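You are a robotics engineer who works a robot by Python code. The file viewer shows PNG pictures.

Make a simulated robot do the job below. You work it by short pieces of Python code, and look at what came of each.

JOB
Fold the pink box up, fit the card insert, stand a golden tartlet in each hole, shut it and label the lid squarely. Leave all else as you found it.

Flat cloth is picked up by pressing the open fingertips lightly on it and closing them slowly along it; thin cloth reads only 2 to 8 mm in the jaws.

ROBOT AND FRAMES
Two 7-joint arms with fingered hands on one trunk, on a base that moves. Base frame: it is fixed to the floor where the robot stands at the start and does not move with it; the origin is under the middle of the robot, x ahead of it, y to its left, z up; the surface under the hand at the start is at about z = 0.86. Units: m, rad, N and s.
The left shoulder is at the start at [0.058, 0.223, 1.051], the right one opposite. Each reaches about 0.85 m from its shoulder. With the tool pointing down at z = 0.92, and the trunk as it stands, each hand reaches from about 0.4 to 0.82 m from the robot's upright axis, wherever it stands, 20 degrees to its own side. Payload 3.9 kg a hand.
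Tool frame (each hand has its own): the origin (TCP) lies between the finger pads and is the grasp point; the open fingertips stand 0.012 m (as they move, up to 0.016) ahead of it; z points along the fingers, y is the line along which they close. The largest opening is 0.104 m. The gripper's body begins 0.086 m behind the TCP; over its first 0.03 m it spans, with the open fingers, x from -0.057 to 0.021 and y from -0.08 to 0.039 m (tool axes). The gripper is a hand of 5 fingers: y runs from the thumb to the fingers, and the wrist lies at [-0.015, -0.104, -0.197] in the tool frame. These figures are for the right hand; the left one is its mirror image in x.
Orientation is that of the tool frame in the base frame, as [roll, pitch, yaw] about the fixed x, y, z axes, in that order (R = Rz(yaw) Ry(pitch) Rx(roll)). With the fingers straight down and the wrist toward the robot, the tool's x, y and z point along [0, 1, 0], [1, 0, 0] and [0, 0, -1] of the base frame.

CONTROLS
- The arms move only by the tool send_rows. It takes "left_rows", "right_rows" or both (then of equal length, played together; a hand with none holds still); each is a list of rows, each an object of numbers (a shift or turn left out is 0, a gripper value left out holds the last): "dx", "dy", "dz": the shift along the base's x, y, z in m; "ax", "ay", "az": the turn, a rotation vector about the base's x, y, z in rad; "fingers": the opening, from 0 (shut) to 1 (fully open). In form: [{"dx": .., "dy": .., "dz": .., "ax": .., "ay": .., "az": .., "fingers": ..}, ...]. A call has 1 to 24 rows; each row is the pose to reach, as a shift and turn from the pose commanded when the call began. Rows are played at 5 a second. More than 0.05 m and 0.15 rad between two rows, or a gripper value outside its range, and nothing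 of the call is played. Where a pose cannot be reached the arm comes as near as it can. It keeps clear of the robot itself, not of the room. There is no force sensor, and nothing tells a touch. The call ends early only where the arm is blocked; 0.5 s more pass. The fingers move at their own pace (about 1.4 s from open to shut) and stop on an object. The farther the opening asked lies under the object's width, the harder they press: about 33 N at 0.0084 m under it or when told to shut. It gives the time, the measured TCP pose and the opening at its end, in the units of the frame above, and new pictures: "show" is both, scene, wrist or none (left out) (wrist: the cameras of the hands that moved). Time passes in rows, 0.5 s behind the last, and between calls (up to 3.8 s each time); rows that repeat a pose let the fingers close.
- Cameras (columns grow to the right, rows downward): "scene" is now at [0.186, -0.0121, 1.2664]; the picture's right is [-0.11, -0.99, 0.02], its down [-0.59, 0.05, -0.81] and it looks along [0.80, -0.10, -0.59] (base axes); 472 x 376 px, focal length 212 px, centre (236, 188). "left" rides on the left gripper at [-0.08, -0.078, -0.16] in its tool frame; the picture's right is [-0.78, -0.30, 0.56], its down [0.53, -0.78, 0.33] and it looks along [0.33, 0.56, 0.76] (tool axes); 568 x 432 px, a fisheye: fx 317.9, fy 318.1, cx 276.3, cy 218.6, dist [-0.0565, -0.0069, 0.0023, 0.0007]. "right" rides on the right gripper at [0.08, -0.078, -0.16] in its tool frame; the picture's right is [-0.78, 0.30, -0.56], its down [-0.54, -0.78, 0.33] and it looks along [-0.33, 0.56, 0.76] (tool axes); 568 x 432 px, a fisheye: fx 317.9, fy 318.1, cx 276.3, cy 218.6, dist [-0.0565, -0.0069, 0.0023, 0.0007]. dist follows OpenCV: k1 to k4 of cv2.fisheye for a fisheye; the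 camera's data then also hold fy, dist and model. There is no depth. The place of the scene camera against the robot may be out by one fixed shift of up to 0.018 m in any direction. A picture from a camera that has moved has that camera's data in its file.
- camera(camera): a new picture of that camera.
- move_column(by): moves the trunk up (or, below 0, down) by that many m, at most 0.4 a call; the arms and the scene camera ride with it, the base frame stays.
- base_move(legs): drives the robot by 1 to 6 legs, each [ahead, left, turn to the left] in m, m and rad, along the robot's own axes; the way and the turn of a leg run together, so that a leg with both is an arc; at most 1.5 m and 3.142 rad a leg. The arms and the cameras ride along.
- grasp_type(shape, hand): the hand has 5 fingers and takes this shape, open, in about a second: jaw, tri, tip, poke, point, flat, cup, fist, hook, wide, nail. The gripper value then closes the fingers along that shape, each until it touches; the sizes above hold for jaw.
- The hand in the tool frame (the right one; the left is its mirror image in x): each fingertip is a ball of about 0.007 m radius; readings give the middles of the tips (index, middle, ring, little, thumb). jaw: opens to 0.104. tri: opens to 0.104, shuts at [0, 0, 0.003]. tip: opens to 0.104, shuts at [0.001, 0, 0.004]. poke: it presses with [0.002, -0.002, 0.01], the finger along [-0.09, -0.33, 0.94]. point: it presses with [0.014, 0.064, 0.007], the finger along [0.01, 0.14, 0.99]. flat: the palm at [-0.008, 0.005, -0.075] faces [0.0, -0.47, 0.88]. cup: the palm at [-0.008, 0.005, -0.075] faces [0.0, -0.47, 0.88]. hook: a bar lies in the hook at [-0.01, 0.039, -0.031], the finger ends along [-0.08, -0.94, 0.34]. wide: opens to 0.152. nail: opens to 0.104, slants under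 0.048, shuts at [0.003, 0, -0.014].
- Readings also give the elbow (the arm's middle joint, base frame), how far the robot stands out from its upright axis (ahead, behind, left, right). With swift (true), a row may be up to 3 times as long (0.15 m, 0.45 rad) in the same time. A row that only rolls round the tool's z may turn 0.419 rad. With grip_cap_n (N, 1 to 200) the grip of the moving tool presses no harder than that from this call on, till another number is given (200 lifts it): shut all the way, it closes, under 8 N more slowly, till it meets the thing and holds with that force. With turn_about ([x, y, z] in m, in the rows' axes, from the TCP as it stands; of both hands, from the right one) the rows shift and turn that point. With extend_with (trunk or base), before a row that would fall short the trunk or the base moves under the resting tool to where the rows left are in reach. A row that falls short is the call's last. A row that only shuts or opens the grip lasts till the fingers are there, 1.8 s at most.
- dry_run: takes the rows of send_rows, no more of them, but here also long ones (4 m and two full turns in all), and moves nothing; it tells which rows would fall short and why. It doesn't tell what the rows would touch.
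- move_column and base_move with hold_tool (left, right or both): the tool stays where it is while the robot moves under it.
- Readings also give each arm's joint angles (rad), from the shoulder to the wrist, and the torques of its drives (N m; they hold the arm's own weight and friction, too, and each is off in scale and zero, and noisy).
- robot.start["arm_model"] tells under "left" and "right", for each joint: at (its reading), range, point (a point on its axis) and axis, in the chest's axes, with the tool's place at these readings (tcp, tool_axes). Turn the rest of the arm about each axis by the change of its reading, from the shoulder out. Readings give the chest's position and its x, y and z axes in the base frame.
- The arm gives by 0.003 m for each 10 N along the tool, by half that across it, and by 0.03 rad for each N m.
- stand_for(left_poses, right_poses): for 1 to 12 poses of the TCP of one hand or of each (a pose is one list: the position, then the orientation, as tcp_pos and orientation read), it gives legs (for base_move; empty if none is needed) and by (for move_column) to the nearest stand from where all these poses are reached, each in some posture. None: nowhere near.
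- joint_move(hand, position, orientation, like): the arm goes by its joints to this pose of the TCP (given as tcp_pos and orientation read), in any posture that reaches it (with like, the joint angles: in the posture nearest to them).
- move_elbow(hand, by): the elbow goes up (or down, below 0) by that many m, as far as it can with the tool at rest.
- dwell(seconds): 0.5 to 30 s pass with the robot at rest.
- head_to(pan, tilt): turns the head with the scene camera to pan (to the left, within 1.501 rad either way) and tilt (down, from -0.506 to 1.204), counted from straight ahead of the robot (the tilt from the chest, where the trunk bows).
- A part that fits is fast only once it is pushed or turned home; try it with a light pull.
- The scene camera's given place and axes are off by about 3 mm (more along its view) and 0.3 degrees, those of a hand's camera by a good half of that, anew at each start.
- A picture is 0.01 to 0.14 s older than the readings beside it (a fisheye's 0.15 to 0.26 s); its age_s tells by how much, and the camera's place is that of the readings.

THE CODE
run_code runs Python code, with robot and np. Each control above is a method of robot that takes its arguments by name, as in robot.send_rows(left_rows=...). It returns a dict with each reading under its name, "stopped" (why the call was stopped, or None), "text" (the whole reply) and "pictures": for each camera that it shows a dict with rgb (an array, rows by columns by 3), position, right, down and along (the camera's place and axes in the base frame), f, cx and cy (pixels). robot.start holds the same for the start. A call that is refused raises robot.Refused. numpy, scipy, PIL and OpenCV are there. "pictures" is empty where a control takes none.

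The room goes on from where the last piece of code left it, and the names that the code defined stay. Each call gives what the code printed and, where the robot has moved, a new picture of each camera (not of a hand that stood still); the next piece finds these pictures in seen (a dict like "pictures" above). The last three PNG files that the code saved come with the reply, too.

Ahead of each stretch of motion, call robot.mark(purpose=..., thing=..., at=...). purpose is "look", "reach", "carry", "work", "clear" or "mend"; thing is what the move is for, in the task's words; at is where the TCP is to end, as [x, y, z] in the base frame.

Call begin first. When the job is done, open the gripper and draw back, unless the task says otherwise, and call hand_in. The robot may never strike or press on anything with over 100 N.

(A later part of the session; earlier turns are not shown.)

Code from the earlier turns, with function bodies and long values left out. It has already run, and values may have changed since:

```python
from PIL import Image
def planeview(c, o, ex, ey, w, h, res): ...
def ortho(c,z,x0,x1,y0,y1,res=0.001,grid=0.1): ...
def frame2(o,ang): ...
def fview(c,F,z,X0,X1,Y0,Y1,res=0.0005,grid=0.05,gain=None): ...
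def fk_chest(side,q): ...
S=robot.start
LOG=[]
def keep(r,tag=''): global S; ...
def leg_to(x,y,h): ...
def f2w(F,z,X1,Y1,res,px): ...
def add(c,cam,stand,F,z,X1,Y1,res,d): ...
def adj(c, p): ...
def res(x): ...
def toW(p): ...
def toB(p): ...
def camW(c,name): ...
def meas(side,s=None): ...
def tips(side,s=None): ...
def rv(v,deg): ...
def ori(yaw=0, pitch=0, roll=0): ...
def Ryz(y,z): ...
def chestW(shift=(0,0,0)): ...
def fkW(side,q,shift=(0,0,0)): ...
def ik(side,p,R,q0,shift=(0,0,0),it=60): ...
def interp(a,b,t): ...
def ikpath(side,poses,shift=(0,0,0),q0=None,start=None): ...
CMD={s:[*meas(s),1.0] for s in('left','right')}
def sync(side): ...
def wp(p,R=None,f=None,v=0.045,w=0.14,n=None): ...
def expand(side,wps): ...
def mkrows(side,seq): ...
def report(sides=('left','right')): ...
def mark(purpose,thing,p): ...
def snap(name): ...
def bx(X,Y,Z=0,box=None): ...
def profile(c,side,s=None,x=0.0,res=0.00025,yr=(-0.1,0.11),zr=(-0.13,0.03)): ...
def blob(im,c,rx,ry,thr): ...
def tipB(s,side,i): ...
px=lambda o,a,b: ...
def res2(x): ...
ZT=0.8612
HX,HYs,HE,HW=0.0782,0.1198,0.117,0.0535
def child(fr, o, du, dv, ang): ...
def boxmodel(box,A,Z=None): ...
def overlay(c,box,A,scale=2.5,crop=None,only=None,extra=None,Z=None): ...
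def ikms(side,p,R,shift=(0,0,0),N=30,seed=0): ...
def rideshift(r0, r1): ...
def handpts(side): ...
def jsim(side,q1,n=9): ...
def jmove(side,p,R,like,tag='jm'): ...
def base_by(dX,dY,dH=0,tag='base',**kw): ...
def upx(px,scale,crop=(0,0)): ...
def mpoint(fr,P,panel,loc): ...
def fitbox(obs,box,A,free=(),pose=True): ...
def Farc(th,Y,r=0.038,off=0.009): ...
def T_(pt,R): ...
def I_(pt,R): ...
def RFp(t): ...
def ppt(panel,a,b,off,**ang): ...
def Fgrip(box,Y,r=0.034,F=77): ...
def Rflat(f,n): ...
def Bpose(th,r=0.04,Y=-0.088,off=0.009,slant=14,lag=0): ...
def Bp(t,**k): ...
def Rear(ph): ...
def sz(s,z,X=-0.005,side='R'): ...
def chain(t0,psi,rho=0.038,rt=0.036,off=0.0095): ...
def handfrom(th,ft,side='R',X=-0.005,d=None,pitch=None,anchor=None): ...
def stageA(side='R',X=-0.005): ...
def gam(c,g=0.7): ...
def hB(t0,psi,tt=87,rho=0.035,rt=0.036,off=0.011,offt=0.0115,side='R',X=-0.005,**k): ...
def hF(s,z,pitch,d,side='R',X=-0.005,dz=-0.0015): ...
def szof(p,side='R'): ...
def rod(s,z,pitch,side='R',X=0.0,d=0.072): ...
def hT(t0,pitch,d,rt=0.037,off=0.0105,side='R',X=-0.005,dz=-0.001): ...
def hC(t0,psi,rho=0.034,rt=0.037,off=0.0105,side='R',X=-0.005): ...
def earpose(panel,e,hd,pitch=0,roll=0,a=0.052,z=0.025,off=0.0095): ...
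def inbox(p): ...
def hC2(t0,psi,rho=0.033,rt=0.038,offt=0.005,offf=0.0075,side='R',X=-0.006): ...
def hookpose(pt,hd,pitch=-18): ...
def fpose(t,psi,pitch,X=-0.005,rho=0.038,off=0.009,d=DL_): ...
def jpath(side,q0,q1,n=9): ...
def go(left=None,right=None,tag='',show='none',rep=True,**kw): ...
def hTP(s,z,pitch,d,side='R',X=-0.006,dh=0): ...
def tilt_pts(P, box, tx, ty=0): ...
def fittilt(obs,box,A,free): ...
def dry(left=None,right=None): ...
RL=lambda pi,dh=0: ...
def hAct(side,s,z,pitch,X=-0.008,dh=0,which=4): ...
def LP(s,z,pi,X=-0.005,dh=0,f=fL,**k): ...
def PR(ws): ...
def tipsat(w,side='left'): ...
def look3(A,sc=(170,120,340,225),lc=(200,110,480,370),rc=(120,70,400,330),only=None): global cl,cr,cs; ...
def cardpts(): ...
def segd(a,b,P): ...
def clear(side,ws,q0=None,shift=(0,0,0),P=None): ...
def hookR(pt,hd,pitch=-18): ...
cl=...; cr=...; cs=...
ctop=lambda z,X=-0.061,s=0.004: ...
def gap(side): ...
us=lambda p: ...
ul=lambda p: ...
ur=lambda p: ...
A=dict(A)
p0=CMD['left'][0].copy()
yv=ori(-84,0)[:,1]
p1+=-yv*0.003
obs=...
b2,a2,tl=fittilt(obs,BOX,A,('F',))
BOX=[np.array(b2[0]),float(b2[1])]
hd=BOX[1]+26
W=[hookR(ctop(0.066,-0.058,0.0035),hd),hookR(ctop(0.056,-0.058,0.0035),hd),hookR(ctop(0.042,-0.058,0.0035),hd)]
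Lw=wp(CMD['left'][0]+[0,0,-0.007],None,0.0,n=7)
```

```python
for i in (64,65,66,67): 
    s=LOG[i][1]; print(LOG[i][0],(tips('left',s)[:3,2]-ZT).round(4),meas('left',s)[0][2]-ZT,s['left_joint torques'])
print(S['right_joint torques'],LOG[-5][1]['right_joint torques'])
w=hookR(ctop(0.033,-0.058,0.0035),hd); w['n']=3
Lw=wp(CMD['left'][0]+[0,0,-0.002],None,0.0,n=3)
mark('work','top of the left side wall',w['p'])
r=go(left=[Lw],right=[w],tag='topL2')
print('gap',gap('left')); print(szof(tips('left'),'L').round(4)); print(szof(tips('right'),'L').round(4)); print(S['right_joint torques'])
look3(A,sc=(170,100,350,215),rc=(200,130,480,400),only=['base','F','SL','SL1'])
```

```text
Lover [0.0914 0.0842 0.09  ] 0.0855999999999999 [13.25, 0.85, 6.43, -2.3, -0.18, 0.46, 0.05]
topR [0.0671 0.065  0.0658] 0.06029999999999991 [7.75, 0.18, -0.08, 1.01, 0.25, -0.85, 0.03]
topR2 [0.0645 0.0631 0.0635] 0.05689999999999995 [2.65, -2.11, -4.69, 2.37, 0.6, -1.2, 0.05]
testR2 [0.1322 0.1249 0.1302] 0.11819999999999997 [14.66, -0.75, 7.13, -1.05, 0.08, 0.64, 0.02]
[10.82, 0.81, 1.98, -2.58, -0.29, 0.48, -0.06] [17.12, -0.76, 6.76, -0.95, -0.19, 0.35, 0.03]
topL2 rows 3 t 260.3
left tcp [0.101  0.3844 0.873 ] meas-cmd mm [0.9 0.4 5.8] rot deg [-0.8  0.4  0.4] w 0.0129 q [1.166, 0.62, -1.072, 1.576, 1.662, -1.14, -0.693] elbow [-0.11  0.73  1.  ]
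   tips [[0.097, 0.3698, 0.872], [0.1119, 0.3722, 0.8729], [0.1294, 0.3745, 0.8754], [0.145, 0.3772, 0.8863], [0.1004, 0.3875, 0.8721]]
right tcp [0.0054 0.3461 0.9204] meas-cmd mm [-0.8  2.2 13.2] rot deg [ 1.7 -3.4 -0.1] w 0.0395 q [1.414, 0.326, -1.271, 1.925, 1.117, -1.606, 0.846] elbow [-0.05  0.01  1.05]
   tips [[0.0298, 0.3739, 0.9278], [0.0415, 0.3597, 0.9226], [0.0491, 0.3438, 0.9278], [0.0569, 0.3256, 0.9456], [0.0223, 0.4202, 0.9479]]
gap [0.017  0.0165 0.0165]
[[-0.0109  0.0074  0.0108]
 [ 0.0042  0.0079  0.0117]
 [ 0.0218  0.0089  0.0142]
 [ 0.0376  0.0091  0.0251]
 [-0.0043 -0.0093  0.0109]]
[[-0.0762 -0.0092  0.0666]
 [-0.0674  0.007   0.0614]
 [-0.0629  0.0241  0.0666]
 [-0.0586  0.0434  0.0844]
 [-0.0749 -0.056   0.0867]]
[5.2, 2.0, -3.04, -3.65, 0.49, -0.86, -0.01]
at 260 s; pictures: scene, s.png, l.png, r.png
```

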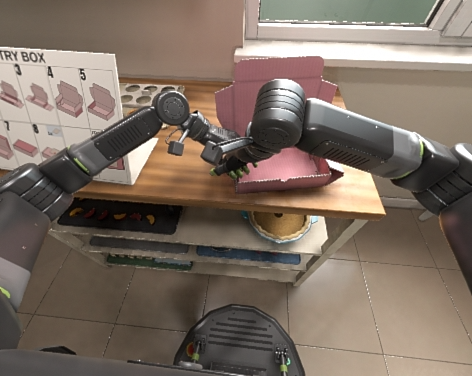

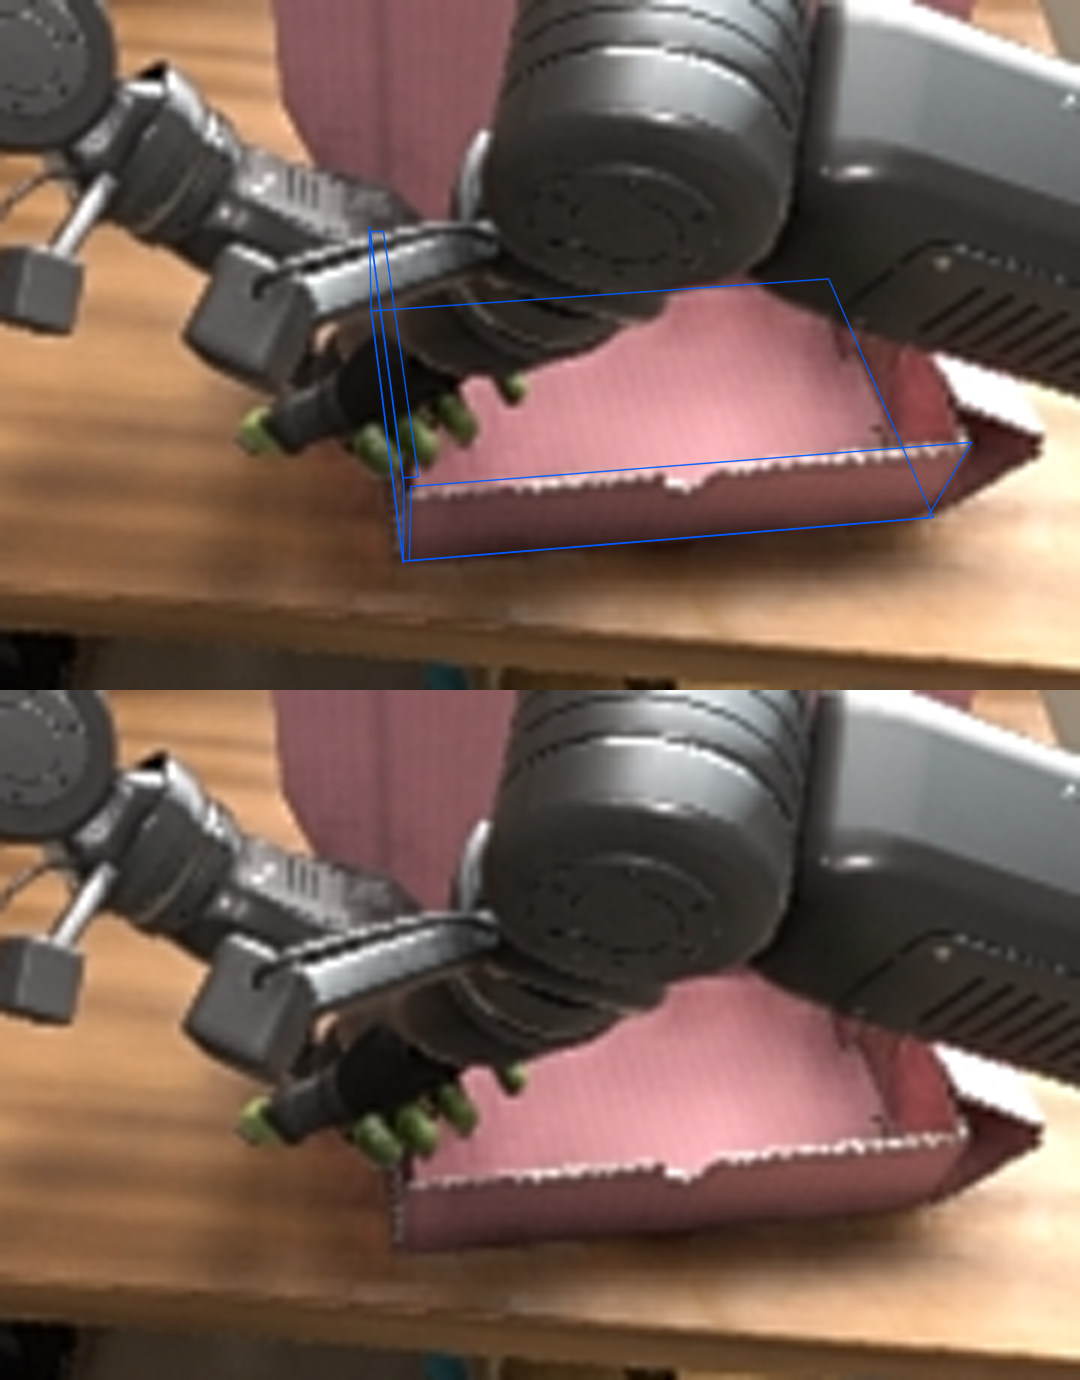

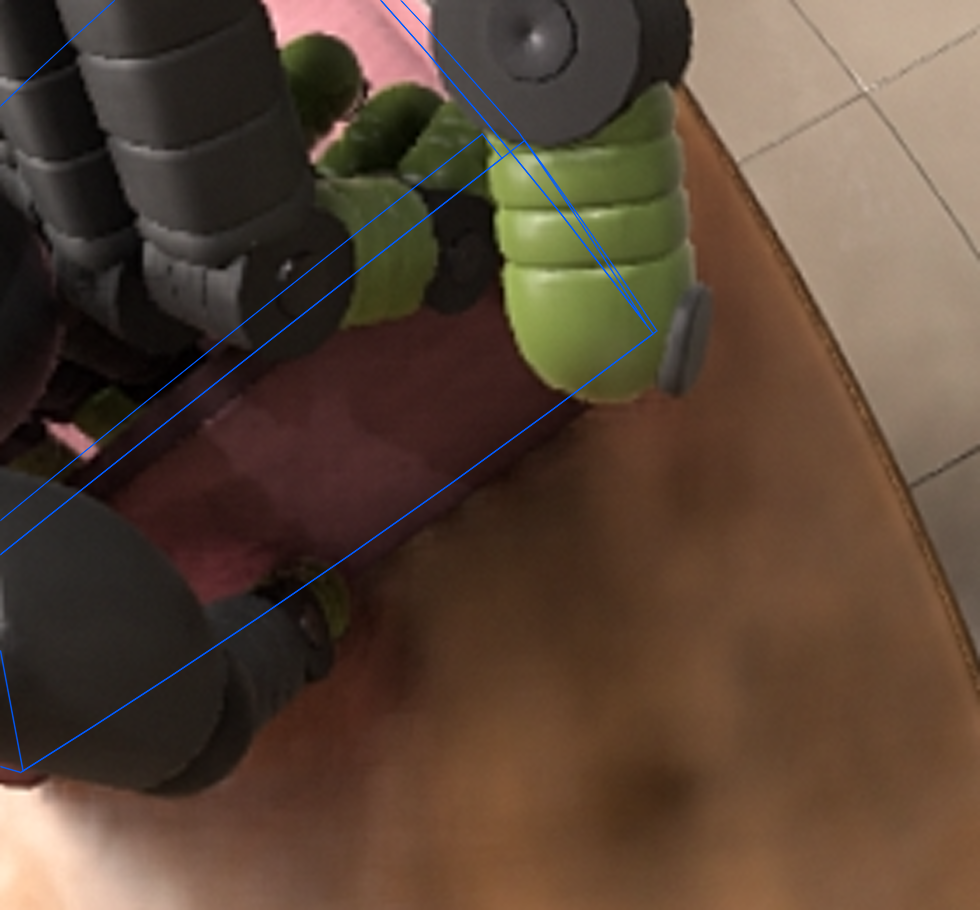

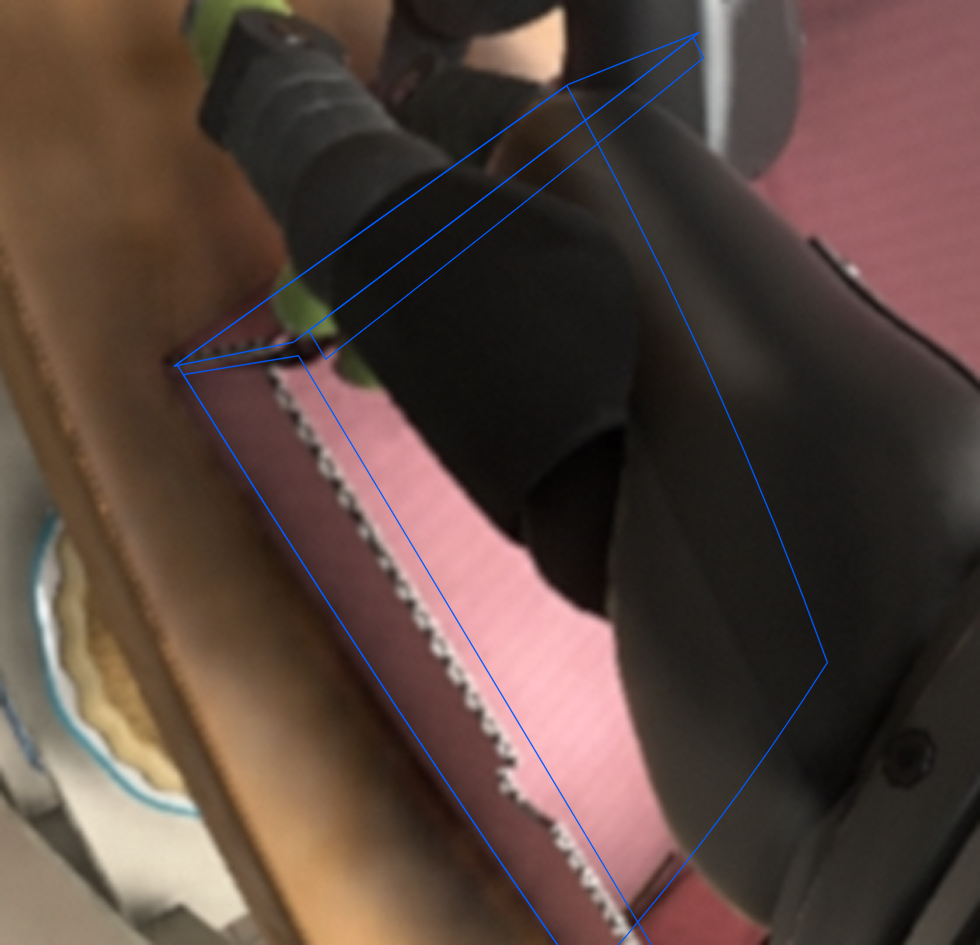

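```python
p1=CMD['left'][0]+yv*0.008+[0,0,0.008]
up=hookR(ctop(0.075,-0.058,0.0035),hd); up['n']=2
away=wp([0.03,0.25,ZT+0.135],ori(55,-4),1.0,n=4)
Lw=[wp(p1-[0,0,0.004],None,0.25,n=3),wp(p1,None,0.25,n=2)]
Rw=[wp(*CMD['right'],n=3),up,away]
mark('clear','left side wall of the pink box',away['p'])
r=go(left=Lw,right=Rw,tag='testL')
print('gap',gap('left')); print(szof(tips('left'),'L').round(4))
look3(A,sc=(170,100,350,215),rc=(180,90,460,360),only=['base','F','SL','SL2'])
```

```text
testL rows 9 t 262.8
left tcp [0.1022 0.3761 0.8748] meas-cmd mm [ 1.2  0.  -0.4] rot deg [-0.2  0.2  0. ] w 0.0268 q [1.18, 0.606, -1.08, 1.592, 1.639, -1.141, -0.665] elbow [-0.11  0.71  1.01]
   tips [[0.0984, 0.3554, 0.8735], [0.1147, 0.3565, 0.8734], [0.1308, 0.3586, 0.8772], [0.1471, 0.3607, 0.8896], [0.0995, 0.3974, 0.8693]]
right tcp [0.0313 0.2495 0.9986] meas-cmd mm [ 1.3 -0.5  2.4] rot deg [-0.2  0.   0. ] w 0.0399 q [1.422, 0.672, -1.018, 2.026, 1.398, -1.47, 0.307] elbow [-0.1  -0.09  1.08]
   tips [[0.0447, 0.2821, 1.0123], [0.0606, 0.2747, 1.0055], [0.0725, 0.2596, 1.0115], [0.0841, 0.2423, 1.0281], [0.0209, 0.3202, 1.0364]]
gap [0.0418 0.0424 0.0425]
[[-0.0123  0.0218  0.0123]
 [ 0.0039  0.0238  0.0122]
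 [ 0.0201  0.0247  0.016 ]
 [ 0.0365  0.0257  0.0284]
 [-0.0034 -0.0192  0.0081]]
at 263 s; pictures: scene, right, left, s.png, l.png, r.png
```

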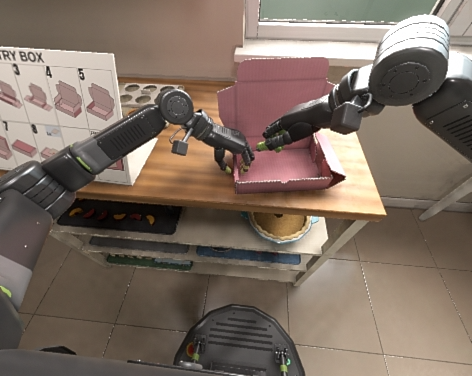

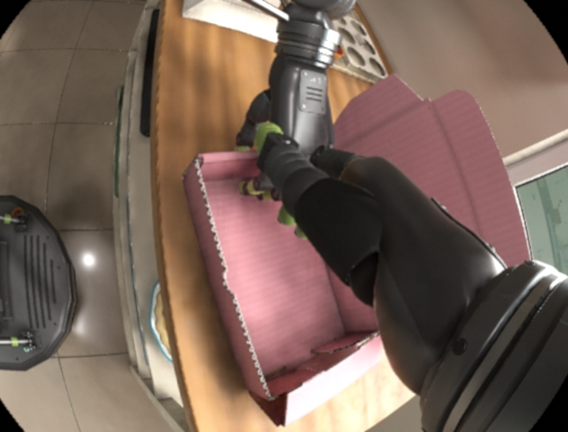

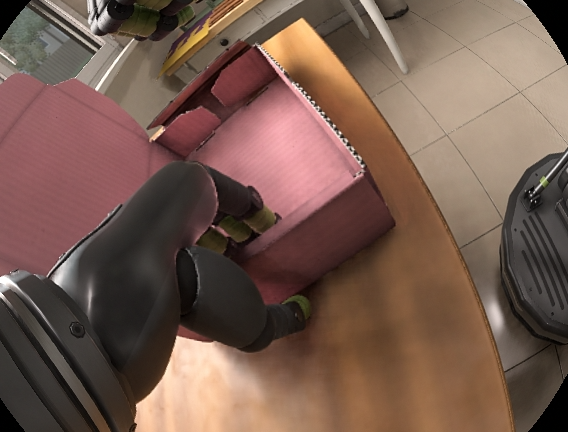

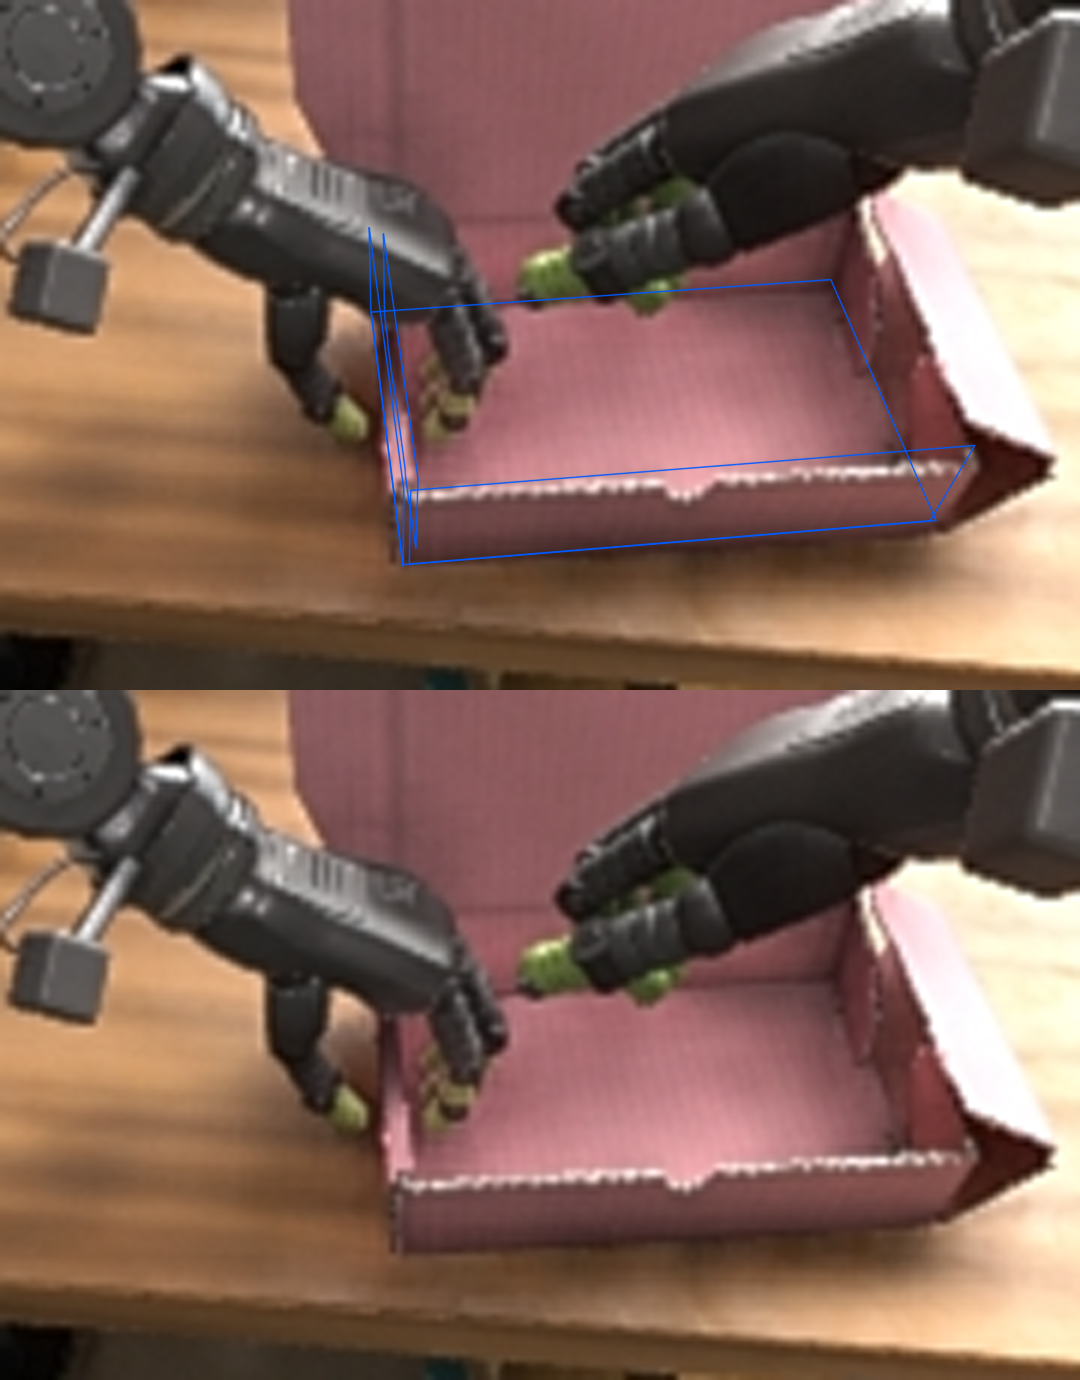

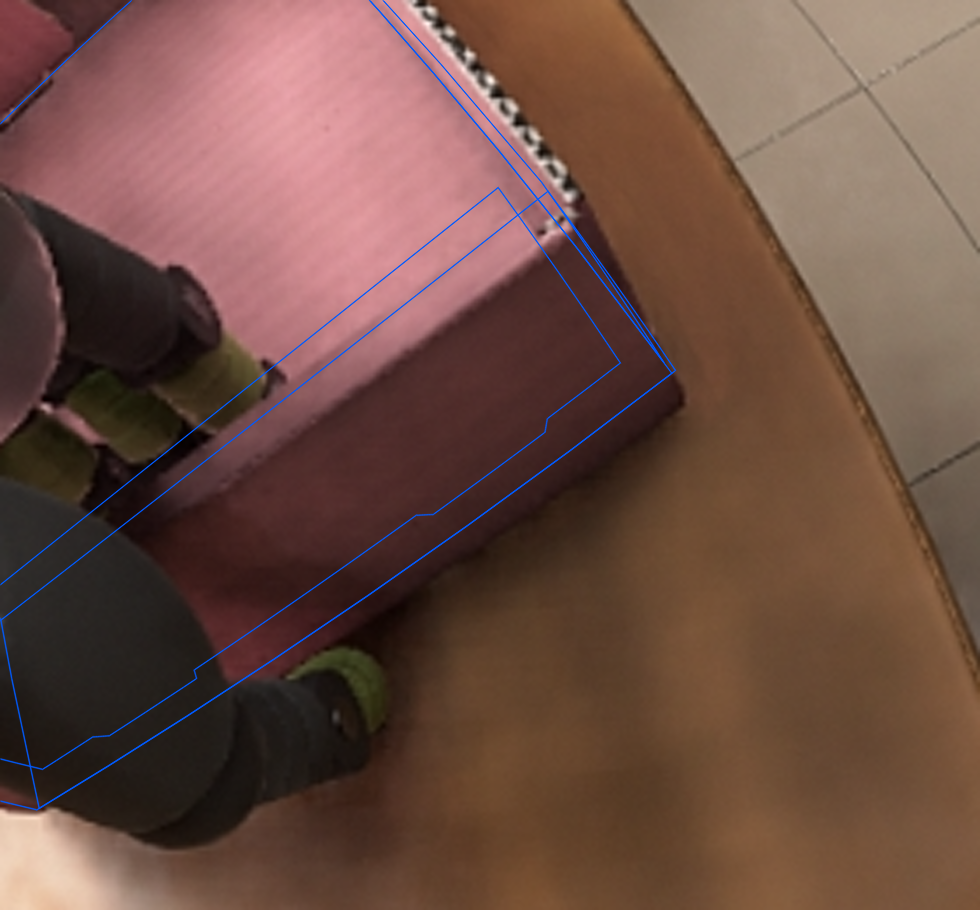

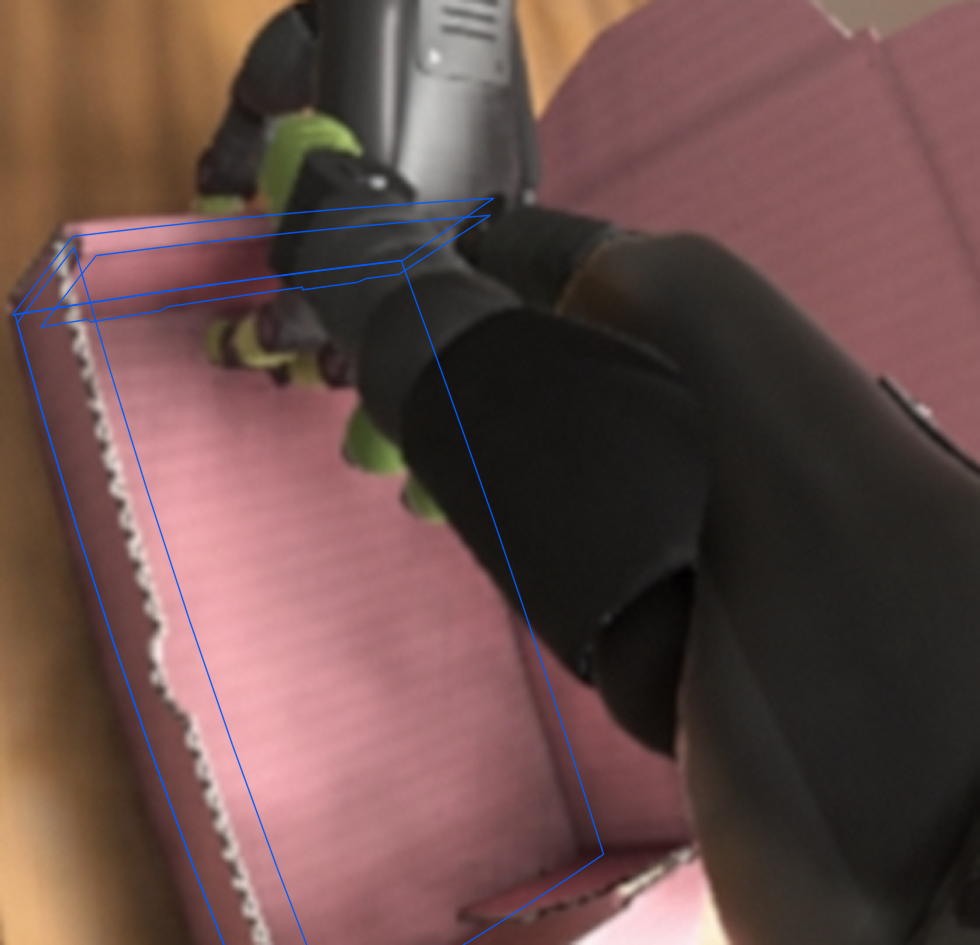

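```python
ur=lambda p:upx(p,3.5,(180,90))
obs=[(cs,'F',(0,HE),us((403,562))),(cs,'F',(HW,HE),us((406,495))),(cs,'F',(HW,-HE),us((975,465))),(cs,'F',(0,-HE),us((938,530))),(cs,'B',(0,-HE),us((835,292))),(cs,'B',(HW,-HE),us((865,200))),(cs,'SR',(0.0543,-0.079),us((1052,470))),
(cl,'SL',(0,-0.079),ul((684,402))),(cl,'F',(HW,HE),ul((580,200))),(cr,'F',(HW,HE),ur((63,242))),(cr,'SL',(0,-0.079),ur((12,303))),(cr,'BR',(0.0747,0.006),ur((462,918))),(cr,'B',(HW,-HE),ur((695,852))),(cr,'B',(0,-HE),ur((582,848))),
(cr,'F',(HW,-HE),np.array([270,399.])),(cr,'SR',(0.0543,-0.079),np.array([277,426.]))]
b,a=fitbox(obs,BOX,A,free=('F','B','SR','BR'))
BOX=[np.array(b[0]),float(b[1])]; A=dict(a); A.update(FR=90,SR1=50,SR2=58); ANG=dict(A)
o=['F','B','FR','BR','SR','SR2','slot1','slot3']
Image.fromarray(np.hstack([overlay(cl,BOX,A,scale=5,crop=(140,30,290,180),only=oo) for oo in(o,['x'])])).save('l.png')
Image.fromarray(np.hstack([overlay(cr,BOX,A,scale=5,crop=(240,310,390,432),only=oo) for oo in(o,['x'])])).save('r.png')
Image.fromarray(np.hstack([overlay(cs,BOX,A,scale=11,crop=(295,125,355,195),only=oo) for oo in(o,['x'])])).save('s.png')
```

```text
fit [array([0.1247, 0.2632]), np.float64(8.253185392428218)] {'F': 85.0, 'B': 84.6, 'SR': 48.6, 'BR': 97.5} res [1.3 1.7 1.1 2.7 0.5 1.  1.4 0.7 1.5 4.1 1.9 0.7 2.5 3.6 0.8 1. ]
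at 263 s; pictures: l.png, r.png, s.png
```

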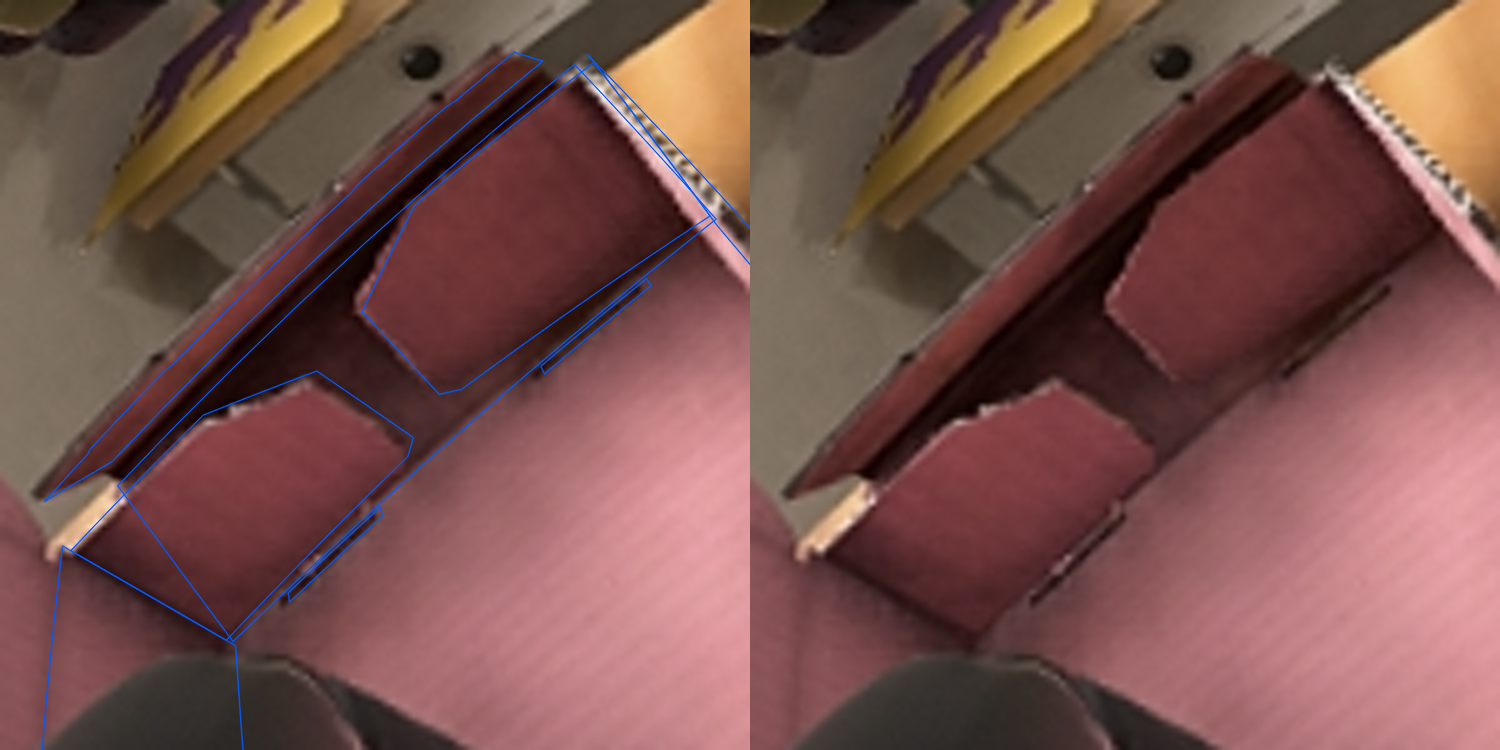

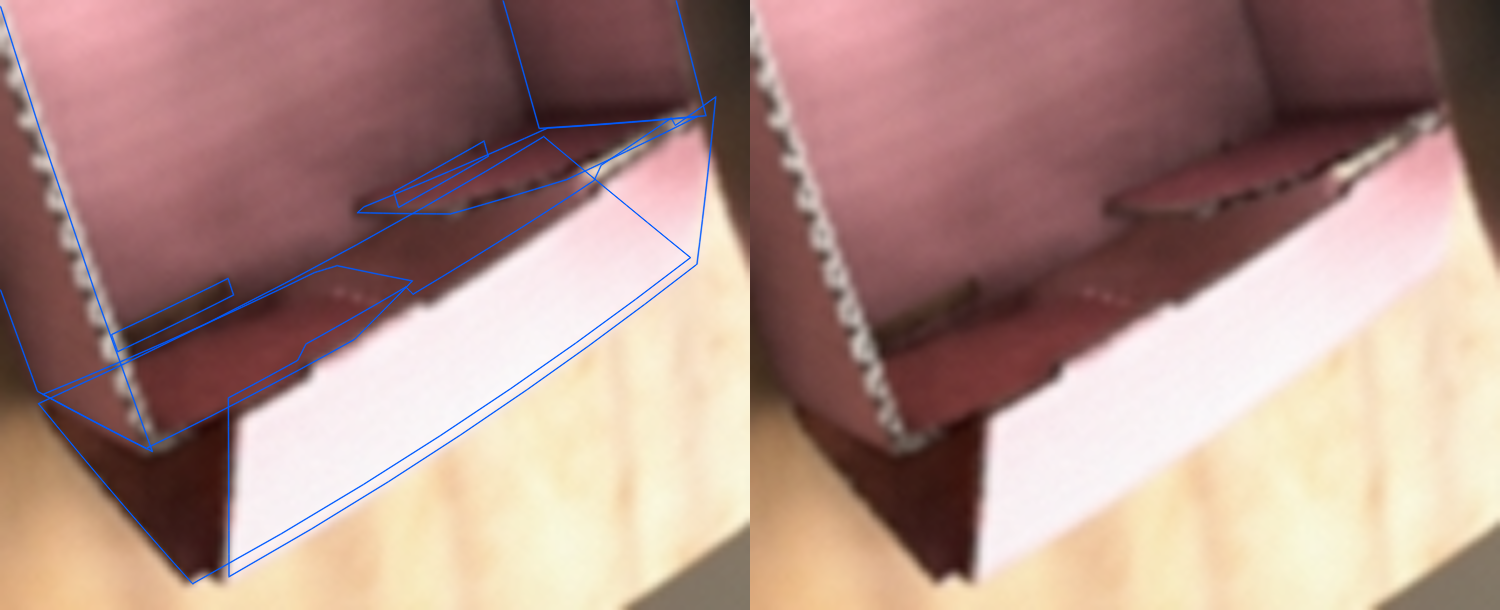

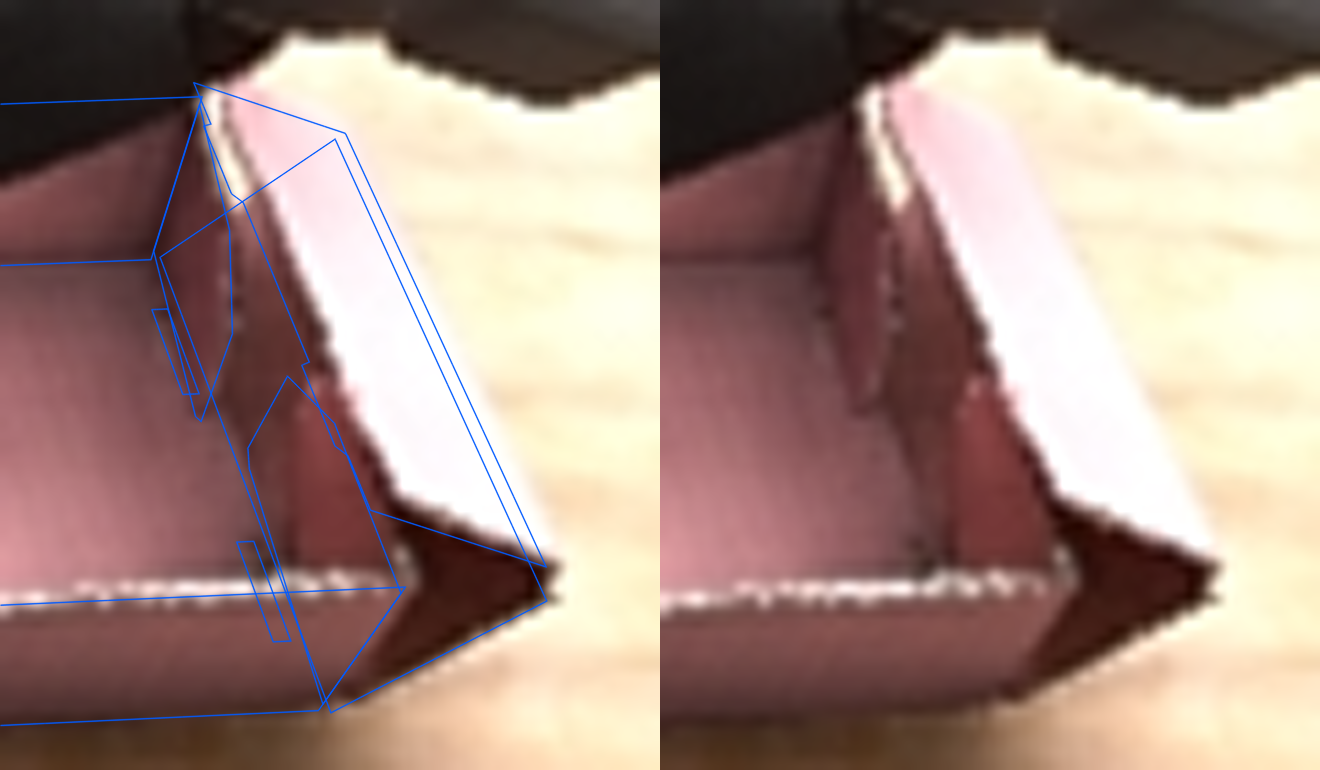

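```python
DZ=-0.004
def hR(s,z,pi,d,dh=-3,X=-0.004,**k): 
    w=hTP(s,z+DZ,pi,d,'R',X,dh); w.update(k); return w
Ra=[wp([0.085,0.175,0.995],ori(74,14),0.9),hR(-0.078,0.085,40,0.10,dh=-9),hR(-0.047,0.021,59,0.075)]
Rb=[hR(-0.028,0.033,52,0.064,v=0.012),hR(-0.018,0.039,37,0.058,v=0.012),hR(-0.004,0.043,20,0.054,v=0.012)]
La=hTP(-0.012,0.022,-4,0.095,'L',X=-0.005,dh=-2); La['n']=4
Lb=hTP(-0.011,0.0065,-4,0.095,'L',X=-0.005,dh=-2); Lb['n']=3
print(szof(tipsat(Lb),'L').round(3))
clear('right',Ra+Rb); clear('left',[La,Lb])
if dry(left=[La,Lb],right=Ra+Rb):
    mark('reach','right side flap of the pink box',Ra[-1]['p'])
    r=keep(robot.grasp_type(shape='jaw',hand='right'),'jawR'); CMD['right'][2]=1.0
    r=go(left=[La,Lb],right=Ra,tag='toR')
    print(szof(tips('left'),'L').round(4)); print(szof(tips('right'),'R').round(4))
    look3(A,sc=(190,100,370,215),lc=(130,10,410,270),rc=(130,100,410,360),only=['base','F','SR','SR2'])
```

```text
[[-0.014  0.084 -0.001]
 [ 0.003  0.084 -0.002]
 [ 0.02   0.085  0.002]
 [ 0.035  0.087  0.018]
 [-0.005 -0.011  0.006]]
right err 0.000 margin 0.51 card 0.405 [ 1.18  0.87 -0.8   1.77  1.79 -1.24 -0.54] elbow [-0.16 -0.14  1.04] wrist [0.06 0.03 1.16]
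right err 0.000 margin 0.44 card 0.477 [ 1.11  0.7  -0.62  1.02  2.24 -1.57 -1.34] elbow [-0.14 -0.1   1.  ] wrist [ 0.16 -0.1   1.06]
right err 0.000 margin 0.21 card 0.529 [ 1.08  0.53 -0.72  0.58  2.52 -1.8  -1.7 ] elbow [-0.11 -0.05  0.98] wrist [ 0.18 -0.11  0.92]
right err 0.000 margin 0.24 card 0.510 [ 1.06  0.6  -0.77  0.8   2.48 -1.65 -1.62] elbow [-0.13 -0.07  0.98] wrist [ 0.18 -0.08  0.96]
right err 0.000 margin 0.39 card 0.496 [ 1.12  0.67 -0.86  1.02  2.32 -1.51 -1.48] elbow [-0.13 -0.09  1.  ] wrist [ 0.17 -0.05  1.01]
right err 0.000 margin 0.52 card 0.480 [ 1.23  0.68 -0.99  1.19  2.11 -1.42 -1.29] elbow [-0.12 -0.09  1.03] wrist [0.17 0.   1.06]
left err 0.000 margin 0.74 card 0.095 [ 1.32  0.45 -1.19  1.51  1.52 -1.26 -0.5 ] elbow [-0.07  0.67  1.03] wrist [0.11 0.44 1.09]
left err 0.000 margin 0.75 card 0.115 [ 1.29  0.45 -1.2   1.5   1.51 -1.24 -0.52] elbow [-0.07  0.67  1.02] wrist [0.11 0.44 1.07]
left every row is in reach
right every row is in reach
toR rows 11 t 266.8
left tcp [0.1075 0.3423 0.8758] meas-cmd mm [ 1.3 -2.3  8.9] rot deg [-1.7 -0.7 -0. ] w 0.0812 q [1.293, 0.457, -1.169, 1.52, 1.513, -1.237, -0.518] elbow [-0.08  0.67  1.02]
   tips [[0.1059, 0.2954, 0.8698], [0.1238, 0.2968, 0.8703], [0.1394, 0.2992, 0.8743], [0.1543, 0.2992, 0.8872], [0.1023, 0.3913, 0.8751]]
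right tcp [0.1409 0.1123 0.9119] meas-cmd mm [-2.3 -1.5  0.8] rot deg [-0.1  0.2 -0.5] w 0.0595 q [1.025, 0.518, -0.538, 0.639, 2.388, -1.803, -1.63] elbow [-0.12 -0.05  0.97]
   tips [[0.1331, 0.1333, 0.942], [0.1515, 0.1356, 0.9417], [0.166, 0.135, 0.9449], [0.1831, 0.1256, 0.9516], [0.1427, 0.0948, 0.8779]]
[[-0.014   0.0852  0.0086]
 [ 0.0039  0.0864  0.0091]
 [ 0.0197  0.0862  0.0131]
 [ 0.0344  0.0884  0.026 ]
 [-0.0038 -0.0102  0.0139]]
[[-0.0104 -0.0099  0.0808]
 [ 0.0082 -0.0103  0.0805]
 [ 0.0225 -0.0129  0.0837]
 [ 0.038  -0.0247  0.0904]
 [-0.0063 -0.0494  0.0167]]
at 267 s; pictures: scene, right, left, s.png, l.png, r.png
```

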